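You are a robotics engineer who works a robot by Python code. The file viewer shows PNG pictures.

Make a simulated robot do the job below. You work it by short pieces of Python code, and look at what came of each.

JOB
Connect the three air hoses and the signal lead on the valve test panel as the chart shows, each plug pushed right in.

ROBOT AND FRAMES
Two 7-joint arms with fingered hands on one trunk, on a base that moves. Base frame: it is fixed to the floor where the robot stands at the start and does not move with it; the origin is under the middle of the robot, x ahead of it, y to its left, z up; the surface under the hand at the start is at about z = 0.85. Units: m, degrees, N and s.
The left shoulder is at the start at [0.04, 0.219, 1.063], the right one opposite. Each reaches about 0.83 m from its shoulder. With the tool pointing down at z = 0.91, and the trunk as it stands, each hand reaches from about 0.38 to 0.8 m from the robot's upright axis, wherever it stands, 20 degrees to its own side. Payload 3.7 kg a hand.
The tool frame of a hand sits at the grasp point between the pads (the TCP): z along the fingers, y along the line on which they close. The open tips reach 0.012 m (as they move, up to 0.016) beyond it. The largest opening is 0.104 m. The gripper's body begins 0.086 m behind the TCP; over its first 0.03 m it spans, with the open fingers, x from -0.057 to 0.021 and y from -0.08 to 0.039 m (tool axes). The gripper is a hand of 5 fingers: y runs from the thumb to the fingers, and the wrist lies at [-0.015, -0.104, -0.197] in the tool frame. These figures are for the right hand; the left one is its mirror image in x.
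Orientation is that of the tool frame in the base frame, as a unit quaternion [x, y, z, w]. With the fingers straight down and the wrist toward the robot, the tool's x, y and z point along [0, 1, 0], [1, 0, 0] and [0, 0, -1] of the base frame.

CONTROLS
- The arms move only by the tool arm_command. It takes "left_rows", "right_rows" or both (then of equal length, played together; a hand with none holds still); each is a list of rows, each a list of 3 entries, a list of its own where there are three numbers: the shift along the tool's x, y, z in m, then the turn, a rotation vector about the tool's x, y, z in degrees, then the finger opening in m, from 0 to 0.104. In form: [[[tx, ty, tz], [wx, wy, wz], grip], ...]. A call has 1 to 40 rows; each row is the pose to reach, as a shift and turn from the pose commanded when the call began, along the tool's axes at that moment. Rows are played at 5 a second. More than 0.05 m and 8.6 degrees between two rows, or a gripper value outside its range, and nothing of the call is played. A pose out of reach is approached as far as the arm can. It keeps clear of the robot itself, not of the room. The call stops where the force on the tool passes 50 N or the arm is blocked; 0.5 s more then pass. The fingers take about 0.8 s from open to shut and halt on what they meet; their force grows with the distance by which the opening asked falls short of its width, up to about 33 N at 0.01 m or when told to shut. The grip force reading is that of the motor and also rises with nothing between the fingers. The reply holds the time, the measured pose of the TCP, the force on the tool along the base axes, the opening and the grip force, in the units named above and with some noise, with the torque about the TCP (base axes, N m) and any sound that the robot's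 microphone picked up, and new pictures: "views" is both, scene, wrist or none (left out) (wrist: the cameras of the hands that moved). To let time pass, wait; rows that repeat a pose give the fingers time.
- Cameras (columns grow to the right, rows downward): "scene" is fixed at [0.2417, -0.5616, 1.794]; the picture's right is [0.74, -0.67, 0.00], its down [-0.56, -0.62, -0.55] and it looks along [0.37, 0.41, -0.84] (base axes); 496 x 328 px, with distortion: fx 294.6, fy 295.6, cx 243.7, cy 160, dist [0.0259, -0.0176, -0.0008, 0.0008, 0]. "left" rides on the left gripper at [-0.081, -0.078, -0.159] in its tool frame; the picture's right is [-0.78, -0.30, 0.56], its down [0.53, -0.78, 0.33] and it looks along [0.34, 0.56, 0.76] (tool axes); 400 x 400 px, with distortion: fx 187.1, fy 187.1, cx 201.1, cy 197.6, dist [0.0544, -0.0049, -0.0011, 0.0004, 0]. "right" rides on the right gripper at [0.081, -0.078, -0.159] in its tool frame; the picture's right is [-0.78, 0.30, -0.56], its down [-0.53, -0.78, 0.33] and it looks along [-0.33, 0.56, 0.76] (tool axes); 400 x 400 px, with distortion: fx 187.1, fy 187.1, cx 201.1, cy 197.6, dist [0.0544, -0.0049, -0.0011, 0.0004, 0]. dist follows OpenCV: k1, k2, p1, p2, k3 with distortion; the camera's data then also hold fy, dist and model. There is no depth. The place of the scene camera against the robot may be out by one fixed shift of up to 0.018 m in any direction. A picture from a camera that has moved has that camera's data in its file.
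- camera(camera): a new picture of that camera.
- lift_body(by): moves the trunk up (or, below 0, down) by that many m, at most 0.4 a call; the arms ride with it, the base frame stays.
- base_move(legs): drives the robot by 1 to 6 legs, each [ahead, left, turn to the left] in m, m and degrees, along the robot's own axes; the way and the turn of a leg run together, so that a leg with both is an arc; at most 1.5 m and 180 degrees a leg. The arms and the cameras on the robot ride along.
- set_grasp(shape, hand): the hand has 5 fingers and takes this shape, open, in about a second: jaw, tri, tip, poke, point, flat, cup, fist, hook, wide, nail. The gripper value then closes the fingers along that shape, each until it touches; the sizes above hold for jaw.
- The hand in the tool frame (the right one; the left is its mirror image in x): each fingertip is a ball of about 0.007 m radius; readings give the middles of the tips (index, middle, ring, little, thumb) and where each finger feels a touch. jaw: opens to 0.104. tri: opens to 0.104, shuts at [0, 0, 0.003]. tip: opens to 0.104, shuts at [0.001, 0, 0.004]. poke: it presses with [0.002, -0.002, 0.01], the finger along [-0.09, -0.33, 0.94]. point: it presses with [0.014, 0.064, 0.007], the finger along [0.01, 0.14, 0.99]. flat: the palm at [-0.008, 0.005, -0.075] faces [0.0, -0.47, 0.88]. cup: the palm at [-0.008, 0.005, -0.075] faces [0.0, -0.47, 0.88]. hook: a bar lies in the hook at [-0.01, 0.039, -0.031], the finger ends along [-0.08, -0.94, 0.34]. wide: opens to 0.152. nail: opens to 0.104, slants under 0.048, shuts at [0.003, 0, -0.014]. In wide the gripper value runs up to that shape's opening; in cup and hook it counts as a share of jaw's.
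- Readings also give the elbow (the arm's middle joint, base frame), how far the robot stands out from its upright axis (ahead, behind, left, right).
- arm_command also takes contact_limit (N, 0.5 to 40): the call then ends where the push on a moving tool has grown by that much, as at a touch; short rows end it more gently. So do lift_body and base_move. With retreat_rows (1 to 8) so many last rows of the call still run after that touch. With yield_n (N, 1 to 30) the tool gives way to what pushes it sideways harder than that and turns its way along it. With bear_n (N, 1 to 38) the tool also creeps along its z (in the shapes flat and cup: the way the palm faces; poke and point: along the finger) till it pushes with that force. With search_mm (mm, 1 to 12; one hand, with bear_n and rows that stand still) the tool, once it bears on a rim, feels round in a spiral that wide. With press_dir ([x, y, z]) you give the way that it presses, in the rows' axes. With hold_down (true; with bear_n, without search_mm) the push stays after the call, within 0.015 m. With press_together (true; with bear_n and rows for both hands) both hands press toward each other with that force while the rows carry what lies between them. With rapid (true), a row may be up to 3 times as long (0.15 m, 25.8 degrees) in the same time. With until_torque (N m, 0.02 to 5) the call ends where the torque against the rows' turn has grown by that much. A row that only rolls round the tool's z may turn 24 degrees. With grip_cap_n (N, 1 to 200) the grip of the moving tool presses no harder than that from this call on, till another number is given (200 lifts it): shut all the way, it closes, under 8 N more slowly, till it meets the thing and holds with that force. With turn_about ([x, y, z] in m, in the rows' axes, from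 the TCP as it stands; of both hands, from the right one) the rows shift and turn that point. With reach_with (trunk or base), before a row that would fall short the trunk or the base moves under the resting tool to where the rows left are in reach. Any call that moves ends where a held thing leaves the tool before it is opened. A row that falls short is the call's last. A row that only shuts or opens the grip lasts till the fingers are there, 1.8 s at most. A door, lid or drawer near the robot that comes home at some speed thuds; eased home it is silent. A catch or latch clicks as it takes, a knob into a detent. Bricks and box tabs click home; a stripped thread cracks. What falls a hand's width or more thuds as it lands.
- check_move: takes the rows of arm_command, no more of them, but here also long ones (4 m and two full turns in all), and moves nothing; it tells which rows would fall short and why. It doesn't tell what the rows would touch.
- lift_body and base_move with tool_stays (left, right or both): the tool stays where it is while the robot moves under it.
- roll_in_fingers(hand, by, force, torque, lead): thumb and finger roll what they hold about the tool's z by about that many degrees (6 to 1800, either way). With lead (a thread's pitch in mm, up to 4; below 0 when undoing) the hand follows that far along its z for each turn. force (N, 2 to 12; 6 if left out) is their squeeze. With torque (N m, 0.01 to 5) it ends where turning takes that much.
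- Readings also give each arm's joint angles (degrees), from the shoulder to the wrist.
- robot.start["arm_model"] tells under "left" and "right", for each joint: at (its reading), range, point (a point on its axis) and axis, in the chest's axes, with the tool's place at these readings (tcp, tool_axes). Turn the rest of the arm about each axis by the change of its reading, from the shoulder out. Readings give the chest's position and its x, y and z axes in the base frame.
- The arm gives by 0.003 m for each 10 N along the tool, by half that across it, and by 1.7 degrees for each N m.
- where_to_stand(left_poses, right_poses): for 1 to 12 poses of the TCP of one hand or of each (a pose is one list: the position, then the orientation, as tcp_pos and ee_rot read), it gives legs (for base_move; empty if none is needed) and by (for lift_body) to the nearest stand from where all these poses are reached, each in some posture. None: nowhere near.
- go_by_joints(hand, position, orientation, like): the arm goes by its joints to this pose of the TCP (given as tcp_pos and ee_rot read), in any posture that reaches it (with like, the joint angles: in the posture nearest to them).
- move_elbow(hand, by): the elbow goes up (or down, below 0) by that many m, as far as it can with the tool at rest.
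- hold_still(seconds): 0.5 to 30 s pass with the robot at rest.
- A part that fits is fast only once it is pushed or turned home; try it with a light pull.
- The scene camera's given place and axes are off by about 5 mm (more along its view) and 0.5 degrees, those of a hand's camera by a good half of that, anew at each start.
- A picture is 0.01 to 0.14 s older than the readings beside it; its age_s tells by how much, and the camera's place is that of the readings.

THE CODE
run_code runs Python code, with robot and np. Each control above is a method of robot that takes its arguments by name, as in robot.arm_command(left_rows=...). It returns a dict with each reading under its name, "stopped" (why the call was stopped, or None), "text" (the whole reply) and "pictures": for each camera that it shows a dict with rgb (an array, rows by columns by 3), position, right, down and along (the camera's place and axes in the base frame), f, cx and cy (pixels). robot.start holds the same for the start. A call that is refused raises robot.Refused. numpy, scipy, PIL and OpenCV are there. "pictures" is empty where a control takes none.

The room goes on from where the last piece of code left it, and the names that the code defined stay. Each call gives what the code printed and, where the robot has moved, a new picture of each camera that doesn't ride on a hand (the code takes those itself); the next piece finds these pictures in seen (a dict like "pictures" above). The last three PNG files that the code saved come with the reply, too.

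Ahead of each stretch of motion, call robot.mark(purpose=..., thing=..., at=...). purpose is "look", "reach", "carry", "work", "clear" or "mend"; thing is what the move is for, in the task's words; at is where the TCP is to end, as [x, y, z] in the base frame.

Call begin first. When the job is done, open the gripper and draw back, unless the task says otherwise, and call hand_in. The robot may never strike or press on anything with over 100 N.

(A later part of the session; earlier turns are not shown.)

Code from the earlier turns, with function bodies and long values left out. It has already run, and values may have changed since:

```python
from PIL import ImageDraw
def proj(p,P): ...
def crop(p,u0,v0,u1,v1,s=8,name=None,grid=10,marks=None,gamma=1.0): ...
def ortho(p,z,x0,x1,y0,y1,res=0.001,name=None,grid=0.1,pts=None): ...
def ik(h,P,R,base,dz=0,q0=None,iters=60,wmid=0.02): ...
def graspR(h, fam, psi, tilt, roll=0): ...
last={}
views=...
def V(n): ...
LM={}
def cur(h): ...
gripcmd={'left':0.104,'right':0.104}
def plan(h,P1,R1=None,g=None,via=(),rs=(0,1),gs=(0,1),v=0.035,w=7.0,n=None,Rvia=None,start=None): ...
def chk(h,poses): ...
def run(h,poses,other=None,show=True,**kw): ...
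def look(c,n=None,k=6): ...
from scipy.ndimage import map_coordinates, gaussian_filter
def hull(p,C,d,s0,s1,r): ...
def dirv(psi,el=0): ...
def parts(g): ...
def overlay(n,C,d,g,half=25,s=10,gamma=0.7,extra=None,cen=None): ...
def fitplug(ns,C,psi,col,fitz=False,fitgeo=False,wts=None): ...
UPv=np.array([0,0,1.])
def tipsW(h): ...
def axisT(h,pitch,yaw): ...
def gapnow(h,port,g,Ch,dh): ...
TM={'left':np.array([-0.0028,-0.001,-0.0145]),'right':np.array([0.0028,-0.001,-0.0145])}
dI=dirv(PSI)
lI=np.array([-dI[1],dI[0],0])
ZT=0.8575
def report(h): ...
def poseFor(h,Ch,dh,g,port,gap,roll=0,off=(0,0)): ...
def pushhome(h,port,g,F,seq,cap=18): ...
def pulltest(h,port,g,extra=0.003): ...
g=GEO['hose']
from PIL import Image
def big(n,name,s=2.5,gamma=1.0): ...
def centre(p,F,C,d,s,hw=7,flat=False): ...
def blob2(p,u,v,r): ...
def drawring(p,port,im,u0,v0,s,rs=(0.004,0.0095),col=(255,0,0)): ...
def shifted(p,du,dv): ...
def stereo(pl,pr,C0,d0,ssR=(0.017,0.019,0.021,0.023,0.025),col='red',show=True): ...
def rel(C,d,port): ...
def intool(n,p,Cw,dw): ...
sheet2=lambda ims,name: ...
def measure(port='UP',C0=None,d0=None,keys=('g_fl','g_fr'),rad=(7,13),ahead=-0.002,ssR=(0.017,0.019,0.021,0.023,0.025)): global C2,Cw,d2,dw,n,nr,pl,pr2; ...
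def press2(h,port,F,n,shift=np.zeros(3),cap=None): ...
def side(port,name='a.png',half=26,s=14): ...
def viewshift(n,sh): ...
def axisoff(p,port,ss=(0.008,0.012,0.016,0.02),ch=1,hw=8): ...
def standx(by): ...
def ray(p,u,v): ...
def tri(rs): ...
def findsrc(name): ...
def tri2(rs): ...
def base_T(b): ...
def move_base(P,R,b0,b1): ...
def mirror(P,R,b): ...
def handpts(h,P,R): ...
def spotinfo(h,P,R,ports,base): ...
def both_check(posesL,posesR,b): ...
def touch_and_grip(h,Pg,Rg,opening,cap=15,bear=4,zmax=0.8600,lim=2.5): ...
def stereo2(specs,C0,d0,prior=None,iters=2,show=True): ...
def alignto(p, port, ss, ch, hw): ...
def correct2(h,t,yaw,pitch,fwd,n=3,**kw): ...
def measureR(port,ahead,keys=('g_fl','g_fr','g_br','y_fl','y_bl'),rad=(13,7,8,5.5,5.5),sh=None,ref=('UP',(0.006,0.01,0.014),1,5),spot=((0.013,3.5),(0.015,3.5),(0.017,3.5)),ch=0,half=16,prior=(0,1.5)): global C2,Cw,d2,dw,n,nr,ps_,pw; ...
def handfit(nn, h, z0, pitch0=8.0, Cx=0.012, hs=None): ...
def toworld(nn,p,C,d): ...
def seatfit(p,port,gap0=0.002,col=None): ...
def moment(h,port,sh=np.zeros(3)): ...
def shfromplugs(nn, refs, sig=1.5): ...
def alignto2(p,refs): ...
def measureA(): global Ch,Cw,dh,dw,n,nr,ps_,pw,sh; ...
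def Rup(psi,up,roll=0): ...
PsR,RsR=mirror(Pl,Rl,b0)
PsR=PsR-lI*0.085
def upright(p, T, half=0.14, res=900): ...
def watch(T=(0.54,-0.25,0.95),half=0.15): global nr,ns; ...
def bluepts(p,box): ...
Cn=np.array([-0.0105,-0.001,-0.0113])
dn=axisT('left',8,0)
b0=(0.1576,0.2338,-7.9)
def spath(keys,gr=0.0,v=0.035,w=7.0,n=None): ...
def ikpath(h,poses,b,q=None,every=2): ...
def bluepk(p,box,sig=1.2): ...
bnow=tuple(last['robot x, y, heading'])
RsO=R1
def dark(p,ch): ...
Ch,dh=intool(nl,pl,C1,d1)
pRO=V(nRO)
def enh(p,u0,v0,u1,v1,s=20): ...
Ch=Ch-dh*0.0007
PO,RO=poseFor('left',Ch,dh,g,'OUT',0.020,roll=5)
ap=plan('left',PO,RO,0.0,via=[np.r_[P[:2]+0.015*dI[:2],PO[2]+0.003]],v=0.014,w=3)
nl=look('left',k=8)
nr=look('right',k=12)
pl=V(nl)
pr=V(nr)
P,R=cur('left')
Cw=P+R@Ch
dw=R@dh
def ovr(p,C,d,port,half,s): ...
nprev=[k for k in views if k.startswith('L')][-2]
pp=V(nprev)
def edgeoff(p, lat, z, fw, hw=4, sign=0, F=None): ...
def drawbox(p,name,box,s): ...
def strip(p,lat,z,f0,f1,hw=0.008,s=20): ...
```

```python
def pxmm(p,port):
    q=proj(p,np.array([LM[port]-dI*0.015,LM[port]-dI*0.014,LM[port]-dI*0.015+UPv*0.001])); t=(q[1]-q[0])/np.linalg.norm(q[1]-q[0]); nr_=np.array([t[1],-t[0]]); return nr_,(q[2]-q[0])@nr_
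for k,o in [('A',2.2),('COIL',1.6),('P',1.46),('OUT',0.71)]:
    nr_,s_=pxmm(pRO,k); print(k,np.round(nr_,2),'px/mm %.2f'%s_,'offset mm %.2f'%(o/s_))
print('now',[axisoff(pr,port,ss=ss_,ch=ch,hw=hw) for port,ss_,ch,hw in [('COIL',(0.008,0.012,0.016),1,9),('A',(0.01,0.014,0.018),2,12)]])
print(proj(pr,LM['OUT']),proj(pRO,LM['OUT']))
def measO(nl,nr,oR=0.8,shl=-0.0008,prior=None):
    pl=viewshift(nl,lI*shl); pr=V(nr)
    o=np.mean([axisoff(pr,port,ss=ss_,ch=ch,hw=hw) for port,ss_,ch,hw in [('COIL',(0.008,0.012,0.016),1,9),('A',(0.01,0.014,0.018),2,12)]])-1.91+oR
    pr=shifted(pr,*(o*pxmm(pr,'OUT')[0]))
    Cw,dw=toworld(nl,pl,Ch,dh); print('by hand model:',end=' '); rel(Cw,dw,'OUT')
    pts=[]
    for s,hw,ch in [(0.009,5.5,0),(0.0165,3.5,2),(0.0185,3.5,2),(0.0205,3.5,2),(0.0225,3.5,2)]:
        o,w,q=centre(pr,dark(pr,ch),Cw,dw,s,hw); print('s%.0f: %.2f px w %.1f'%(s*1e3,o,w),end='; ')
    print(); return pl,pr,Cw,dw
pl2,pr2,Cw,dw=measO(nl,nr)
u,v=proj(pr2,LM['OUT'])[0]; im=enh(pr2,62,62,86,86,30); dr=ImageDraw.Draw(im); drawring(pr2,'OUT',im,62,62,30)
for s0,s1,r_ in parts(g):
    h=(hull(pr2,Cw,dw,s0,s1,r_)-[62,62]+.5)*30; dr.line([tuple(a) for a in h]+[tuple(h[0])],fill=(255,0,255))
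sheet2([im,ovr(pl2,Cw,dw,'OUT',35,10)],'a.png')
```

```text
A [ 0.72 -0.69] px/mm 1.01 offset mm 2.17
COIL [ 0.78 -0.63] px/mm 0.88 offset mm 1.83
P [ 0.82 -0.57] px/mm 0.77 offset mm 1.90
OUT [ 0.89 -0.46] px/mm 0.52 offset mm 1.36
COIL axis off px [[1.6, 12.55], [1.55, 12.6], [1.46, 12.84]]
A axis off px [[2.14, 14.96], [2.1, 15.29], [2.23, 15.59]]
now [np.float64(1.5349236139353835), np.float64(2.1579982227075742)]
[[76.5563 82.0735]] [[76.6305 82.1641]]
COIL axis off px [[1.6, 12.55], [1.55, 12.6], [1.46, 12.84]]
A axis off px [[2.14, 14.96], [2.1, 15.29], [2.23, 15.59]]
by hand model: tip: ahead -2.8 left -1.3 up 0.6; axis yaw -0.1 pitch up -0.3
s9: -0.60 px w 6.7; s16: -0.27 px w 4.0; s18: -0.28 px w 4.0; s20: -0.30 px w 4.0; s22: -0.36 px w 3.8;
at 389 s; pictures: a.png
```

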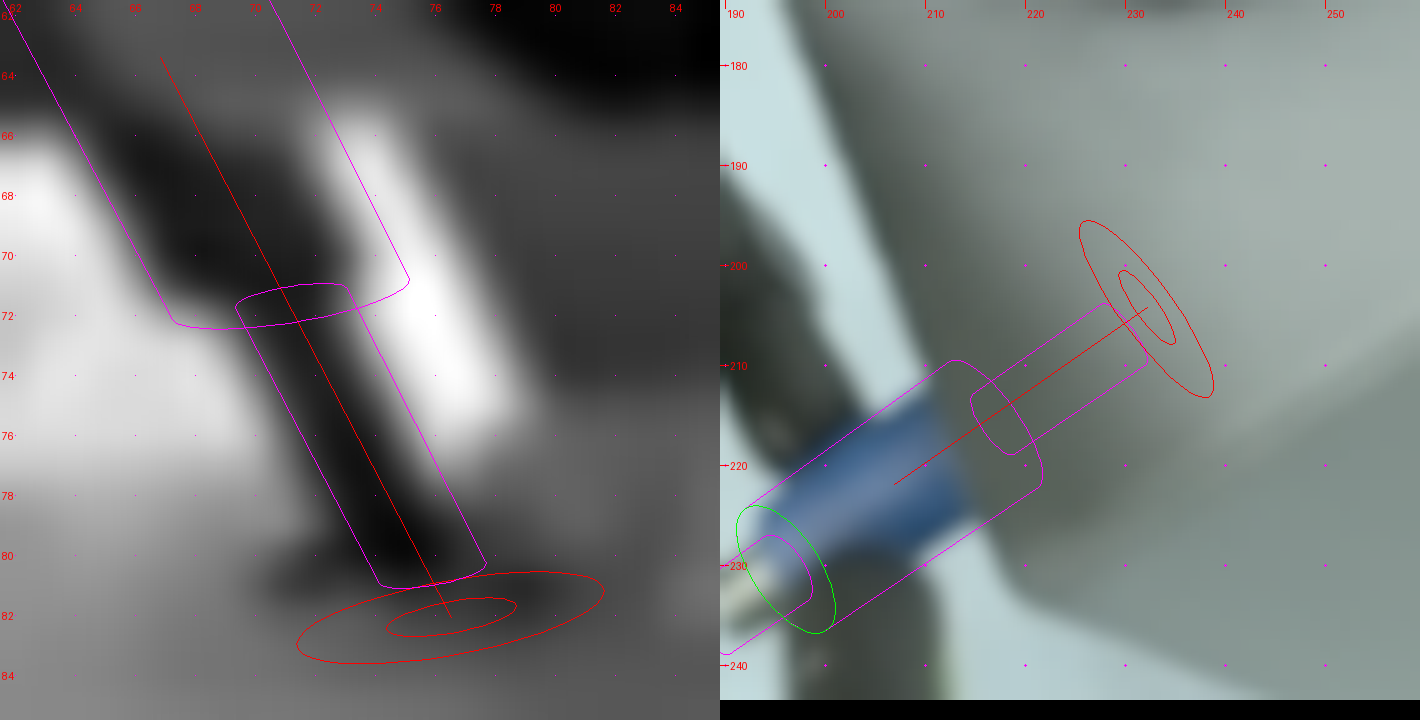

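```python
robot.mark(purpose="work",thing="blue hose plug, push into OUT",at=[float(a) for a in cur('left')[0]+dI*0.018])
press2('left','OUT',5,8,shift=lI*0.0008+UPv*0.0002); moment('left','OUT')
nl=look('left',k=6); nr=look('right',k=10); pl2,pr2,Cw,dw=measO(nl,nr)
sheet2([ovr(pl2,Cw,dw,'OUT',35,10),ovr(pr2,Cw,dw,'OUT',25,14)],'a.png')
```

```text
press 5 : gap 10.0 mm, pin tip left 0.5 up -0.7 mean [-1.7 -0.  -0.2] T [-0.05, -0.04, 0.01]
left tcp [0.7638, 0.2922, 0.8878] F [-3.4 -0.4  0.7] w 0.0067 gf 15.4 touch [[-0.0016, 0.0047, -0.0111], None, None, None, [-0.0008, -0.0081, -0.0125]] tips [-0.0038, 0.0098, -0.013] [-0.0016, -0.013, -0.0159] q [69.2, 32.4, -71.1, 60.6, 33.0, -106.2, 108.6] stop None []
moment at the bore: pitch 0.019 (>0: raise) yaw 0.039 (<0: go left)
COIL axis off px [[1.61, 12.51], [1.52, 12.6], [1.42, 12.87]]
A axis off px [[2.19, 15.23], [2.13, 15.37], [2.27, 15.61]]
by hand model: tip: ahead 4.5 left 1.4 up 0.4; axis yaw -0.1 pitch up -0.1
s9: -0.49 px w 6.4; s16: -0.30 px w 3.9; s18: -0.33 px w 3.8; s20: -0.19 px w 3.8; s22: 0.11 px w 3.8;
at 391 s; pictures: scene, a.png
```

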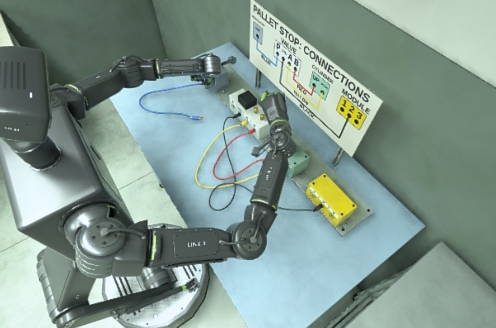

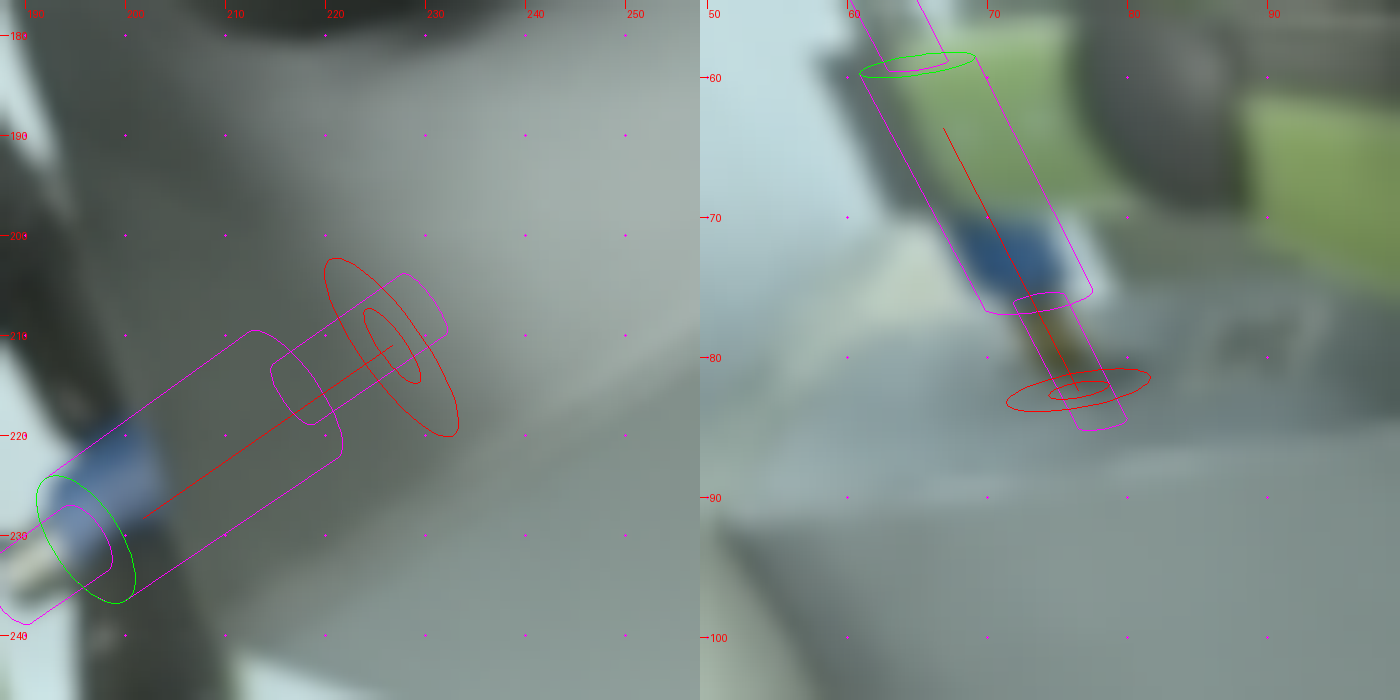

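```python
s=press2('left','OUT',12,9,cap=18); moment('left','OUT'); print(s)
nl=look('left',k=4); nr=look('right',k=10); pl2=V(nl); pr2=V(nr); P,R=cur('left'); Cw,dw=P+R@Ch,R@dh
sheet2([ovr(pl2,Cw,dw,'OUT',35,10),crop(pr2,52,52,102,102,14,None,grid=10,gamma=0.7)],'a.png')
```

```text
press 12 : gap 4.5 mm, pin tip left 1.3 up -0.4 mean [-6.6  0.6  0.3] T [-0.04, -0.15, 0.0]
left tcp [0.7694, 0.2923, 0.8881] F [-9.9  0.6  0.6] w 0.0061 gf 17.9 touch [[-0.0017, 0.0049, -0.0121], None, None, None, [-0.0017, -0.0084, -0.0133]] tips [-0.0047, 0.009, -0.0134] [-0.0015, -0.0133, -0.0152] q [69.8, 30.8, -71.2, 57.2, 32.6, -105.0, 107.5] stop None []
moment at the bore: pitch -0.025 (>0: raise) yaw 0.030 (<0: go left)
False
at 393 s; pictures: scene, a.png
```

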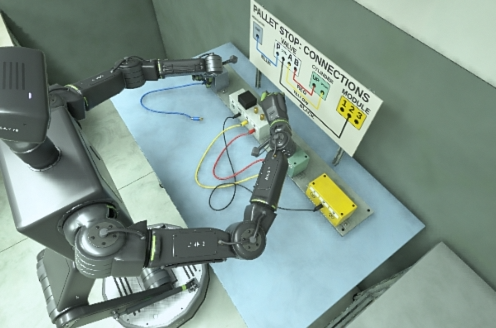

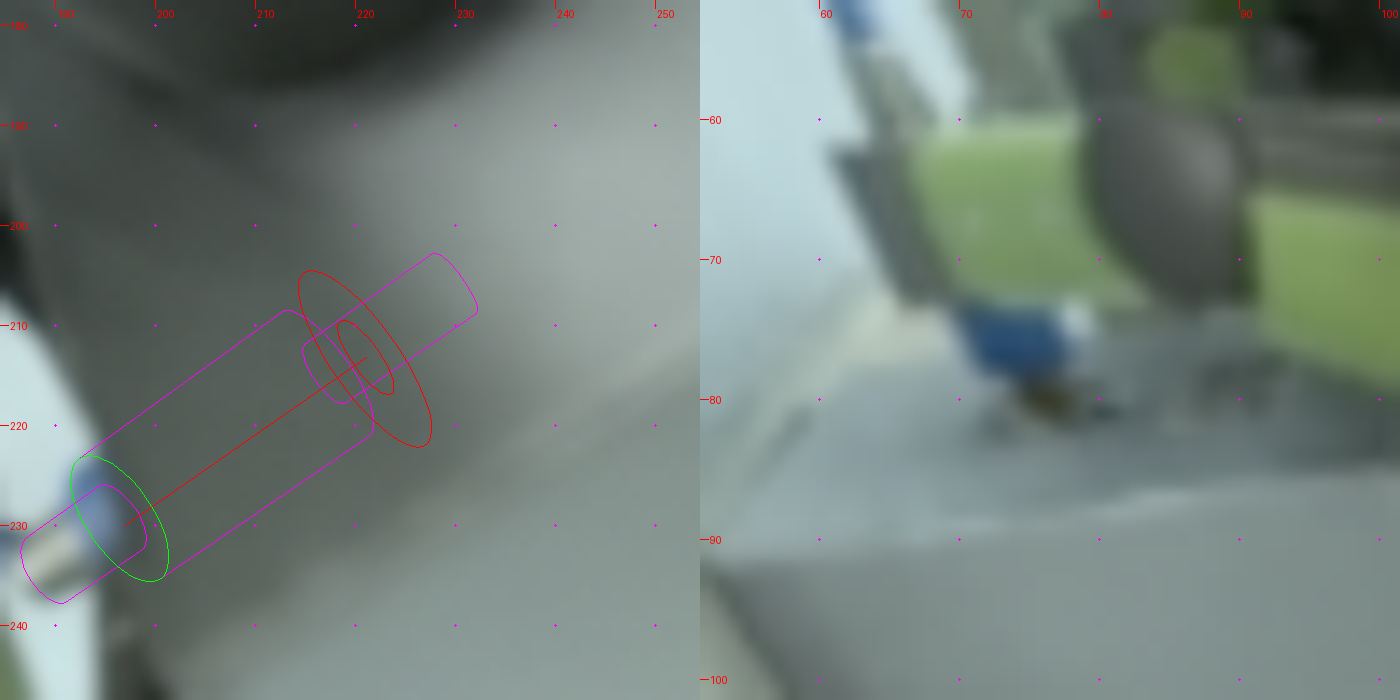

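```python
s=pushhome('left','OUT',g,17,[(0,0.3),(0,0.6)]+[(0,0.9)]*5,cap=18); moment('left','OUT'); print(s)
nl=look('left',k=4); nr=look('right',k=10); pl2=V(nl); pr2=V(nr); P,R=cur('left'); Cw,dw=P+R@Ch,R@dh
sheet2([ovr(pl2,Cw,dw,'OUT',35,10),crop(pr2,52,52,102,102,14,None,grid=10,gamma=0.7)],'a.png')
```

```text
push 17 : gap -1.5 mm, pin tip left -0.3 up 0.4 mean [-11.   -0.1   1.3] T [-0.03, -0.17, 0.0]
left tcp [0.775, 0.2893, 0.8888] F [-11.8  -0.2  -0.2] w 0.006 gf 18.5 touch [[-0.0025, 0.0052, -0.0114], None, None, None, [-0.0009, -0.0087, -0.0124]] tips [-0.0047, 0.009, -0.0134] [-0.0015, -0.0133, -0.0152] q [70.4, 29.2, -71.0, 53.8, 32.3, -104.2, 107.1] stop None ['heard: snap']
moment at the bore: pitch -0.055 (>0: raise) yaw 0.037 (<0: go left)
True
at 395 s; pictures: scene, a.png
```

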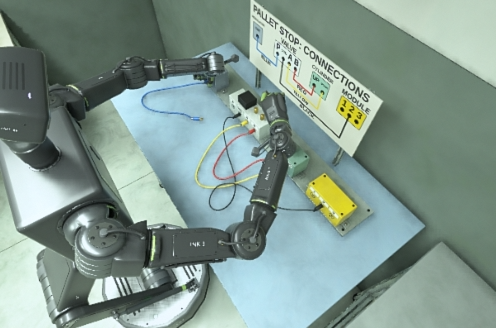

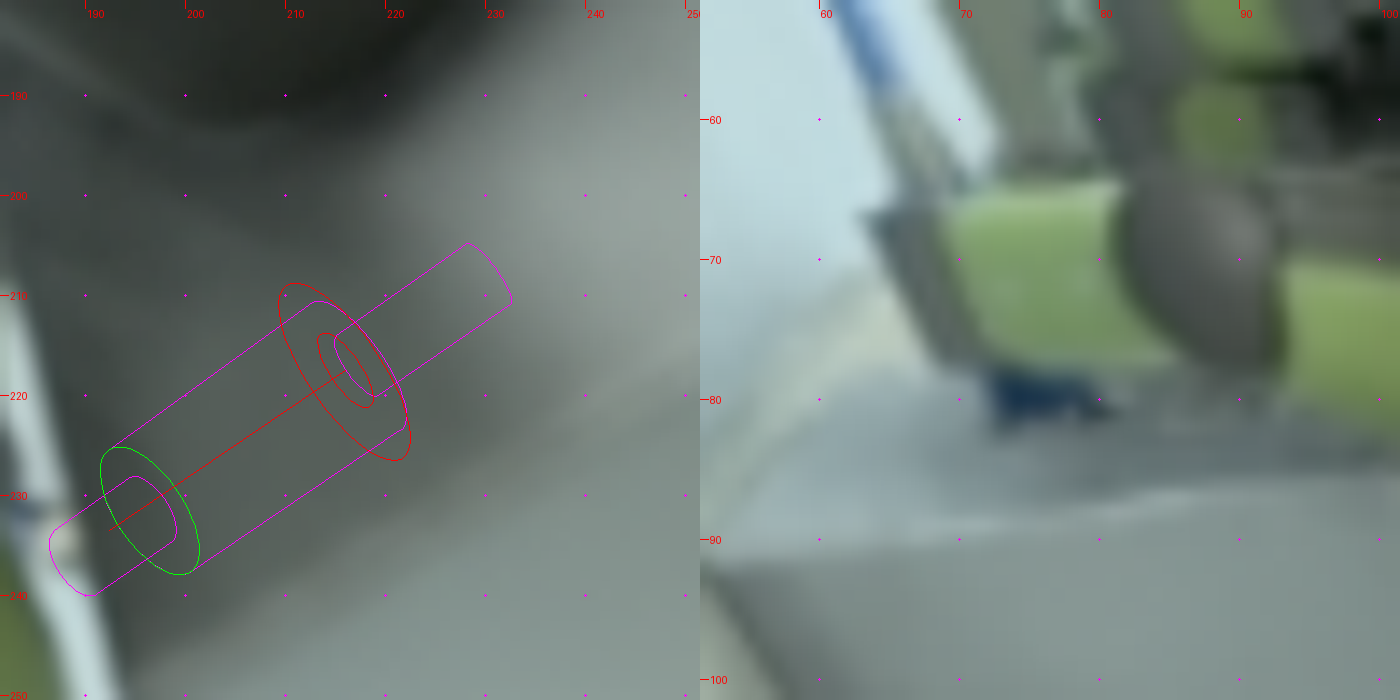

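```python
robot.mark(purpose="work",thing="blue hose plug in OUT, light pull check",at=[float(a) for a in cur('left')[0]-dI*0.004])
pulltest('left','OUT',g,extra=0.002); print(gapnow('left','OUT',g,Ch,dh))
nl=look('left',k=6); nr=look('right',k=10); ns=look('scene',k=10)
sheet2([crop(V(nr),52,52,102,102,14,None,grid=10,gamma=0.7),ortho(V(ns),0.857,0.40,0.82,0.0,0.44,res=0.0006,grid=0.05)],'a.png'); big(nl,'b.png',2)
```

```text
pull: moved back 3.2 mm F [ 4.5  0.5 -0.7] mean [2.4 1.2 0.6]
left tcp [0.7718, 0.2898, 0.8889] F [ 4.5  0.5 -0.7] w 0.0064 gf 15.7 touch [[-0.0021, 0.005, -0.0111], None, None, None, [-0.0039, -0.0081, -0.0129]] tips [-0.0051, 0.009, -0.0128] [-0.005, -0.013, -0.0142] q [69.8, 30.6, -70.6, 57.2, 32.5, -105.4, 108.0] stop None []
gap 1.8 mm, pin tip left -0.4 up 0.6
at 396 s; pictures: scene, a.png, b.png
```

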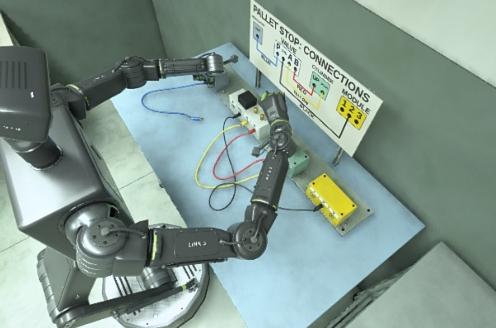

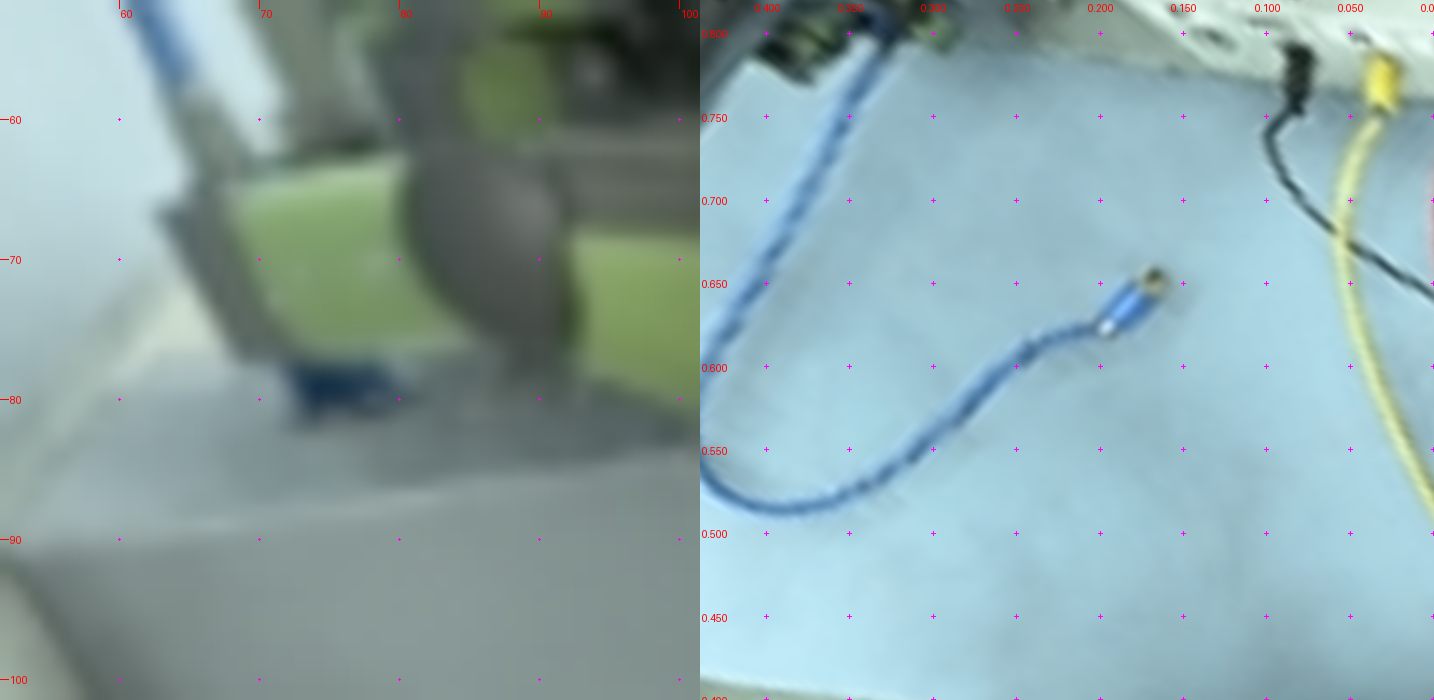

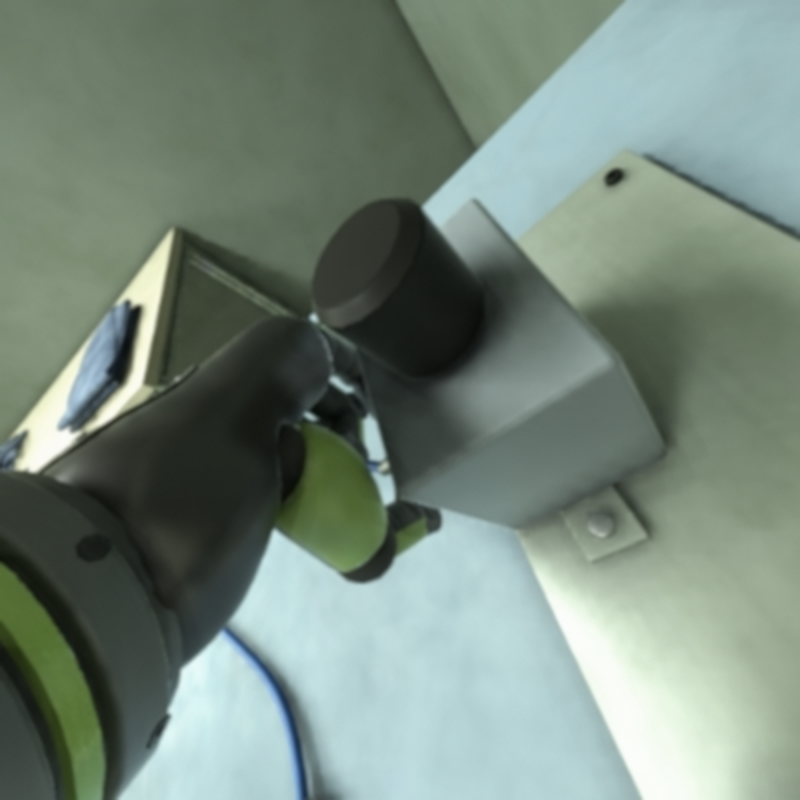

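```python
Ca,psia,_,sc=fitplug([ns],np.array([0.637,0.183,0.857]),-43,'blue'); print(Ca,psia,sc)
Ca0,psia0,_,sc=fitplug([nprev],np.array([0.632,0.185,0.857]),-50,'blue'); print('earlier',Ca0,psia0,sc)
Rg=graspR('left','I',psia,9); Pg=np.r_[Ca[:2],ZT]-0.0065*dirv(psia)-Rg@TM['left']; print(Pg)
P,R=cur('left')
rel_=[(P+dI*0.001,R,0.012),(P+dI*0.001,R,0.022),(P-dI*0.001+UPv*0.004,R,0.025),(P-dI*0.006+UPv*0.014,R,0.025)]
go=plan('left',Pg+[0,0,0.018],Rg,0.025,via=[P-dI*0.03+UPv*0.05,Pg+[0.015,0.015,0.085]],start=rel_[-1][:2],v=0.028,rs=(0.1,0.85))
go=[(a,b,0.025) for a,b,c in go]
L_=rel_+go
PsP=move_base(PsR,RsR,b0,bnow)[0]+lI*0.19
rp=[(*cur('right'),gripcmd['right'])]*5+plan('right',PsP,RsO,n=len(L_)-5)
both_check(L_,rp,bnow)
PP,RP=poseFor('left',Cn,dn,g,'P',0.0,roll=13)
q,e,m,pts=ik('left',PP,RP,bnow,0.118,np.array(last['left_joint angles'])); print(np.round(q),e,m)
Wl,rl=handpts('left',PP,RP); Wr,rr=handpts('right',PsP,RsO); print('gap at P',(np.linalg.norm(Wl[:,None]-Wr[None],axis=2)-rl[:,None]-rr[None]).min())
spotinfo('right',PsP,RsO,['P','COIL','A','B'],bnow)
```

```text
[0.6367 0.1846 0.857 ] -42.72853606556522 8.2791162229379
earlier [0.6327 0.1904 0.857 ] -34.757199112609385 11.986918035718457
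[0.6322 0.1901 0.8427]
14 every row is in reach
gap 0.16; L low over panel 0.923, fwd 0.092; R low 1.016, fwd 0.083
[  76.    9.  -91.   54.   40. -111.  134.] 4.769068037639e-16 3.939491928987394
gap at P 0.07237535857613855
P px 69 105 d 0.42 el 19 az 15
COIL px 62 116 d 0.38 el 21 az 17
A px 53 130 d 0.34 el 24 az 20
B px 42 149 d 0.29 el 28 az 24
TCP [ 0.79  -0.188  1.05 ] cam [ 0.614 -0.27   1.036] max fwd 0.081 min z over panel 1.017 min z 1.006
q [ 72.  36. -72.  68. -28.  30.  59.] e 0.000 m 59 elbow [ 0.36 -0.43  1.1 ] wrist [ 0.64 -0.35  1.1 ]
at 396 s; pictures: scene
```

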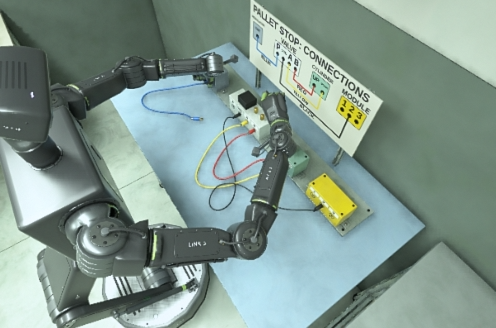

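```python
robot.mark(purpose="reach",thing="blue hose's second plug",at=[float(a) for a in Pg])
r=run('left',L_,other=rp,show=False); report('left')
nl=look('left',k=8); nr=look('right',k=12); ns=look('scene',k=8)
Ca,psia,_,sc=fitplug([nl],Ca,psia,'blue'); print(Ca,psia,sc)
tw=tipsW('left'); print(tw)
sheet2([overlay(nl,Ca,dirv(psia),g,half=40,s=9,extra=[np.r_[t[:2],0.857] for t in tw]),crop(V(nr),60,45,110,95,14,None,grid=10,gamma=0.7)],'a.png'); big(nl,'b.png',2); big(nr,'c.png',2)
```

```text
left tcp [0.6298, 0.1908, 0.8586] F [ 0.1 -0.1 -0.3] w 0.0254 gf 0.0 touch None tips [-0.0019, 0.0197, -0.014] [-0.0021, -0.0207, -0.0154] q [53.4, 50.9, -72.5, 116.1, 28.0, -99.3, 117.8] stop None []
[0.6348 0.182  0.857 ] -41.13378734075998 17.018730155338456
[array([0.6429, 0.2055, 0.8727]), array([0.6157, 0.1756, 0.8741])]
at 400 s; pictures: scene, a.png, b.png, c.png
```

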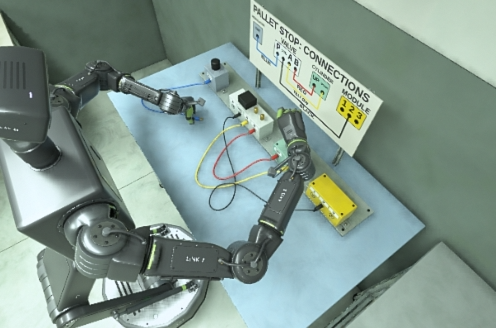

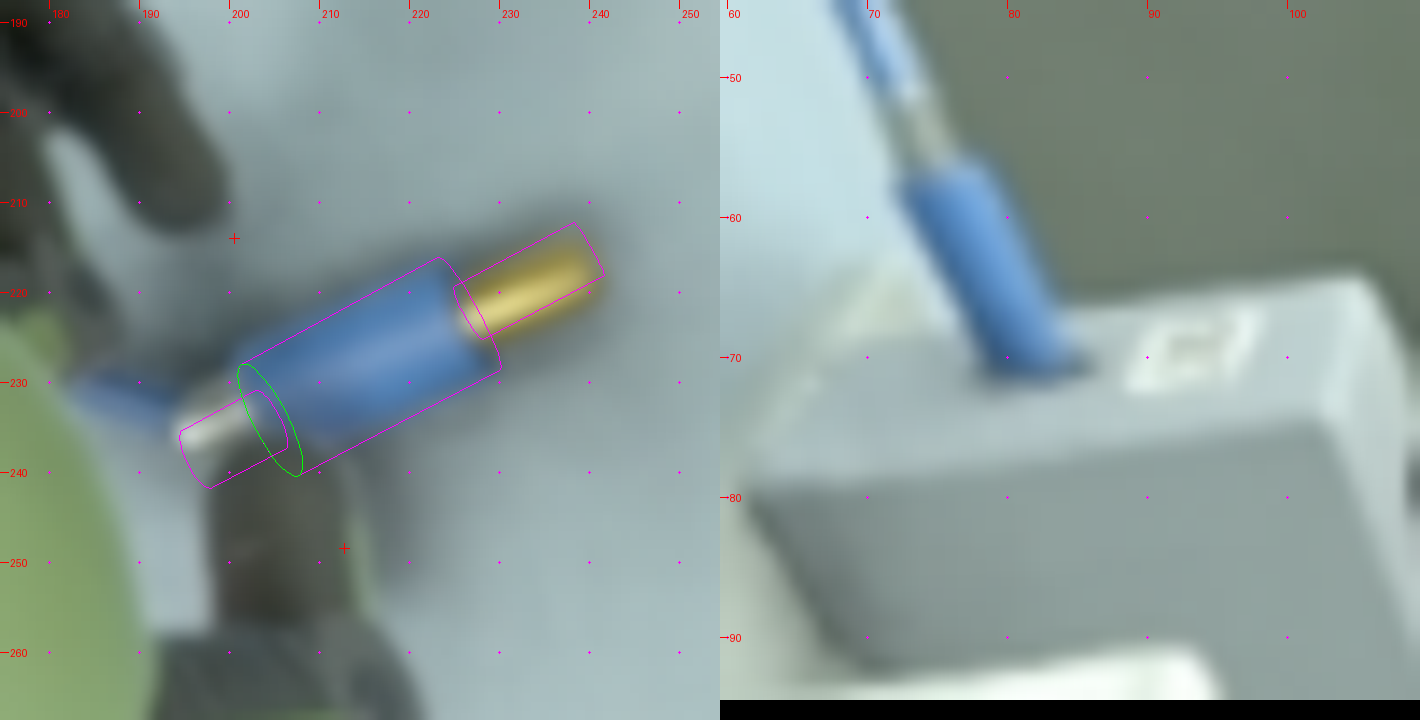

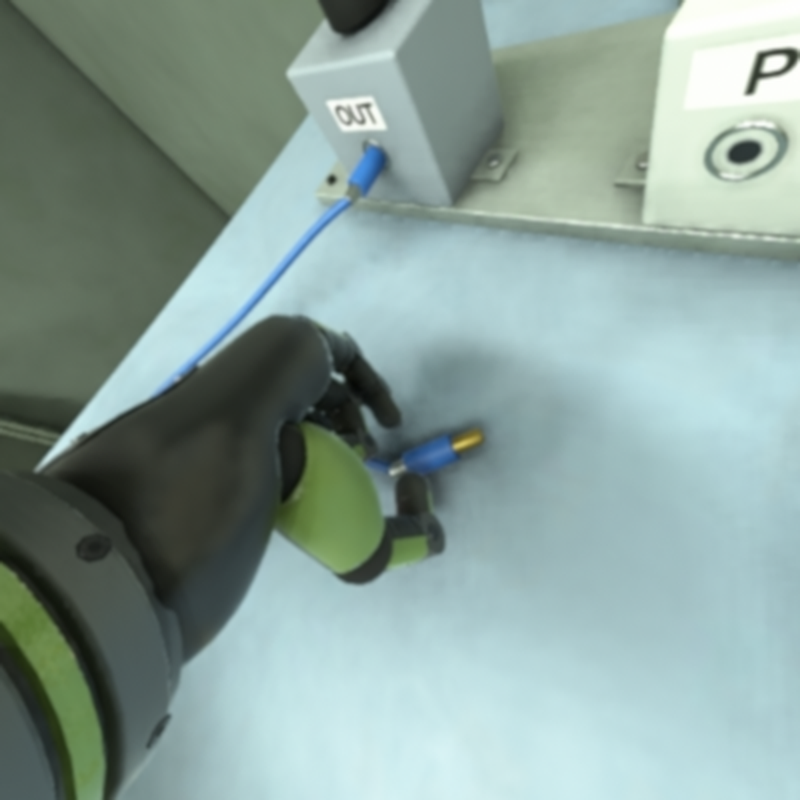

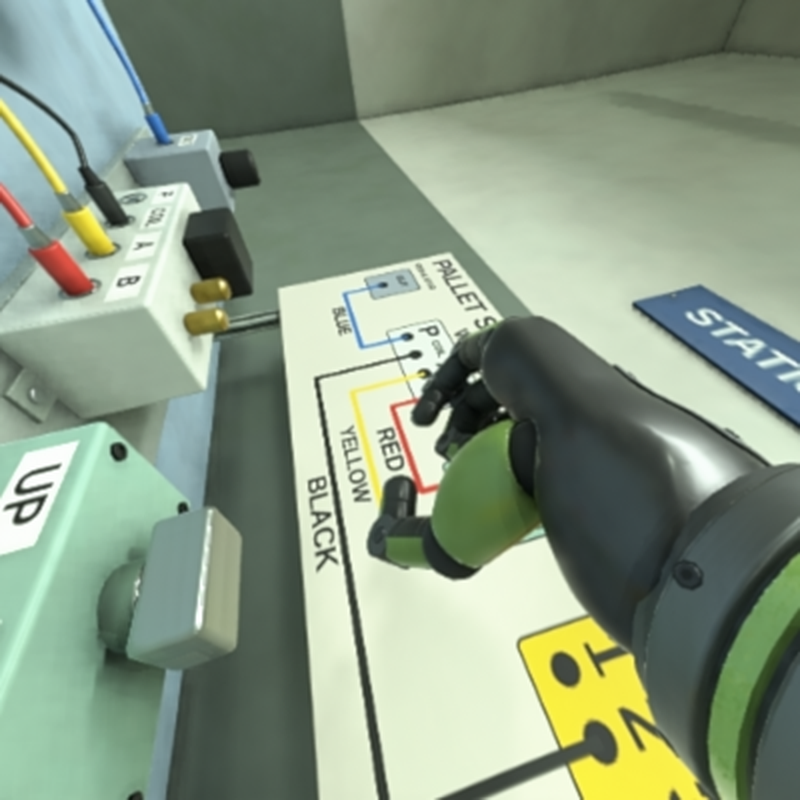

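```python
nRP=nr; nLP=nl
psia=-42.3; Ca=Ca+dirv(psia-90)*0.0002
Rg=graspR('left','I',psia,9); Pg=np.r_[Ca[:2],ZT]-0.0065*dirv(psia)-Rg@TM['left']; print(Pg)
ok=touch_and_grip('left',Pg,Rg,0.025,lim=3.5); print(ok); report('left')
nl=look('left',k=8)
P,R=cur('left')
sheet2([overlay(nl,P+R@Cn,R@dn,g,half=35,s=10)],'a.png')
```

```text
[0.6301 0.1873 0.8427]
stopped tips [array([0.6443, 0.2012, 0.8563]), array([0.617 , 0.1714, 0.8578])] touch [None, None, None, None, [0.0025, -0.0235, -0.0086]] F [-0.1  0.1  0. ]
shut w 0.0064 gf 14.6 touch [[-0.0043, 0.0062, -0.012], None, None, None, [-0.0041, -0.0094, -0.0149]] tips [-0.0043, 0.0081, -0.0134] [-0.0032, -0.014, -0.0148]
True
left tcp [0.631, 0.1866, 0.8417] F [-1.7  0.1  5.5] w 0.0064 gf 14.6 touch [[-0.0043, 0.0062, -0.012], None, None, None, [-0.0041, -0.0094, -0.0149]] tips [-0.0043, 0.0081, -0.0134] [-0.0032, -0.014, -0.0148] q [51.5, 49.7, -73.2, 114.4, 25.6, -97.6, 118.8] stop None []
at 405 s; pictures: scene, a.png
```

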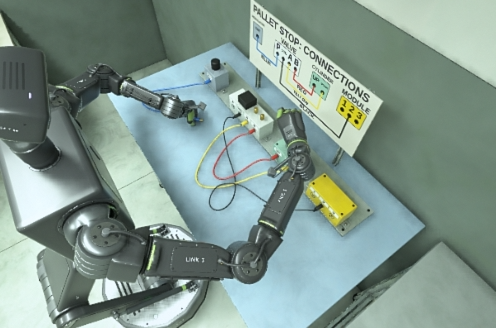

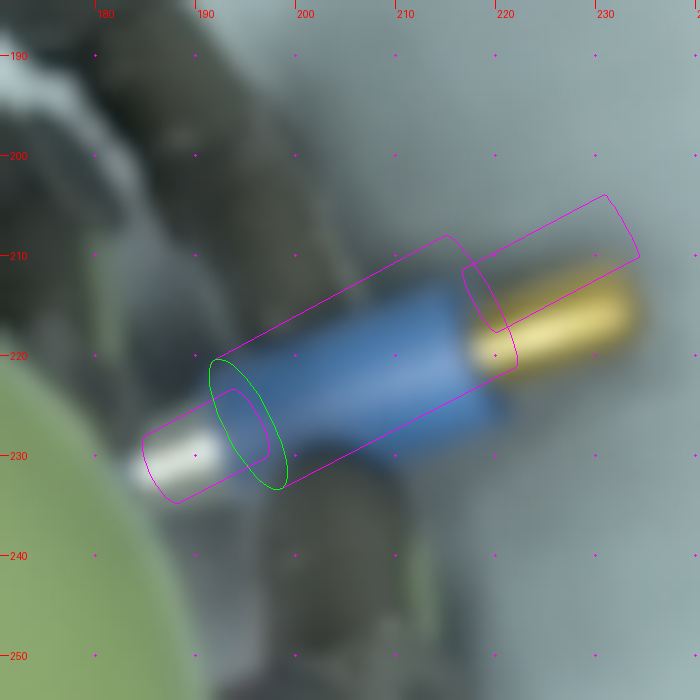

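```python
P,R=cur('left')
Ch=Cn.copy(); dh=axisT('left',8,-5)
PP,RP=poseFor('left',Ch,dh,g,'P',0.015+0.030,roll=13,off=(0.008,0.006))
cp=plan('left',PP,RP,0.0,via=[P+[0.002,0,0.05],PP-dI*0.04+UPv*0.008+lI*0.01],v=0.02,w=5,rs=(0.15,0.95))
ok,o=both_check(cp,[(*cur('right'),gripcmd['right'])]*len(cp),bnow); ikpath('left',cp,bnow,every=4)
PF,RF=poseFor('left',Ch,dh,g,'P',-0.004,roll=13); chk('left',cp+plan('left',PF,RF,0.0,start=cp[-1][:2],n=4))
```

```text
12 every row is in reach
gap 0.09; L low over panel 1.011, fwd 0.028; R low 1.018, fwd 0.080
0 [0.631 0.186 0.848] [ 54.  50. -73. 114.  28. -98. 118.] e 0.000 m 17 elbow [0.41 0.41 1.06]
4 [0.651 0.163 0.886] [  74.   40.  -90.  107.   41. -108.  136.] e 0.000 m 7 elbow [0.47 0.36 1.11]
8 [0.679 0.136 0.895] [  88.   23. -109.   86.   61. -109.  154.] e 0.000 m 6 elbow [0.51 0.27 1.16]
11 [0.706 0.12  0.893] [  88.   13. -112.   69.   66. -109.  154.] e 0.000 m 6 elbow [0.51 0.21 1.16]
16 rows: every row is in reach
left fingertips at the last pose, as now bent (base frame): [[0.757, 0.11, 0.901], [0.735, 0.09, 0.939], [0.718, 0.088, 0.942], [0.706, 0.088, 0.945], [0.753, 0.088, 0.898]]
at 405 s; pictures: scene
```

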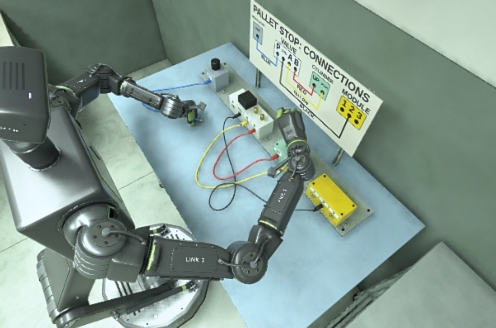

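```python
robot.mark(purpose="carry",thing="blue hose's second plug, to the valve P port",at=[float(a) for a in PF])
r=run('left',cp,show=True); report('left')
nl=look('left',k=8); nr=look('right',k=12); pl=V(nl); pr=V(nr); P,R=cur('left'); Cw=P+R@Ch; dw=R@dh
sheet2([overlay(pl,Cw,dw,g,half=35,s=10),overlay(pr,Cw,dw,g,half=30,s=12)],'a.png'); big(nl,'b.png',2); crop(pr,0,20,130,150,7,'c.png',grid=20,gamma=0.8)
```

```text
t 408.2 stopped: None
  left [0.7055, 0.1201, 0.8924] F [0.1, 0.7, 0.6] T [0.0, -0.01, -0.01] w 0.006 gf 6.9 q [80.2, 15.3, -99.8, 70.3, 53.7, -115.4, 151.1]
  right [0.7883, -0.1875, 1.0501] F [-0.8, -0.7, -0.4] T [0.02, 0.02, 0.03] w 0.0287 gf 0.0 q [61.1, 33.6, -53.5, 70.5, -50.7, 34.3, 71.4]
  >> left_touch: [[-0.003, 0.0038, -0.0123], -, -, -, [-0.0034, -0.0092, -0.0143]]
  >> left joints allow a turn about the tool's z of: [140.0, -30.0]
  err [-0.9  0.3 -0.4] [ 0.3  0.1 -0.1] elbow [0.5119, 0.2242, 1.1378]
left tcp [0.7055, 0.1201, 0.8924] F [0.  0.7 0.6] w 0.006 gf 6.9 touch [[-0.003, 0.0038, -0.0123], None, None, None, [-0.0034, -0.0092, -0.0143]] tips [-0.0031, 0.0079, -0.0127] [-0.0017, -0.0144, -0.0155] q [80.2, 15.3, -99.8, 70.3, 53.7, -115.4, 151.1] stop None []
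at 408 s; pictures: scene, a.png, b.png, c.png
```

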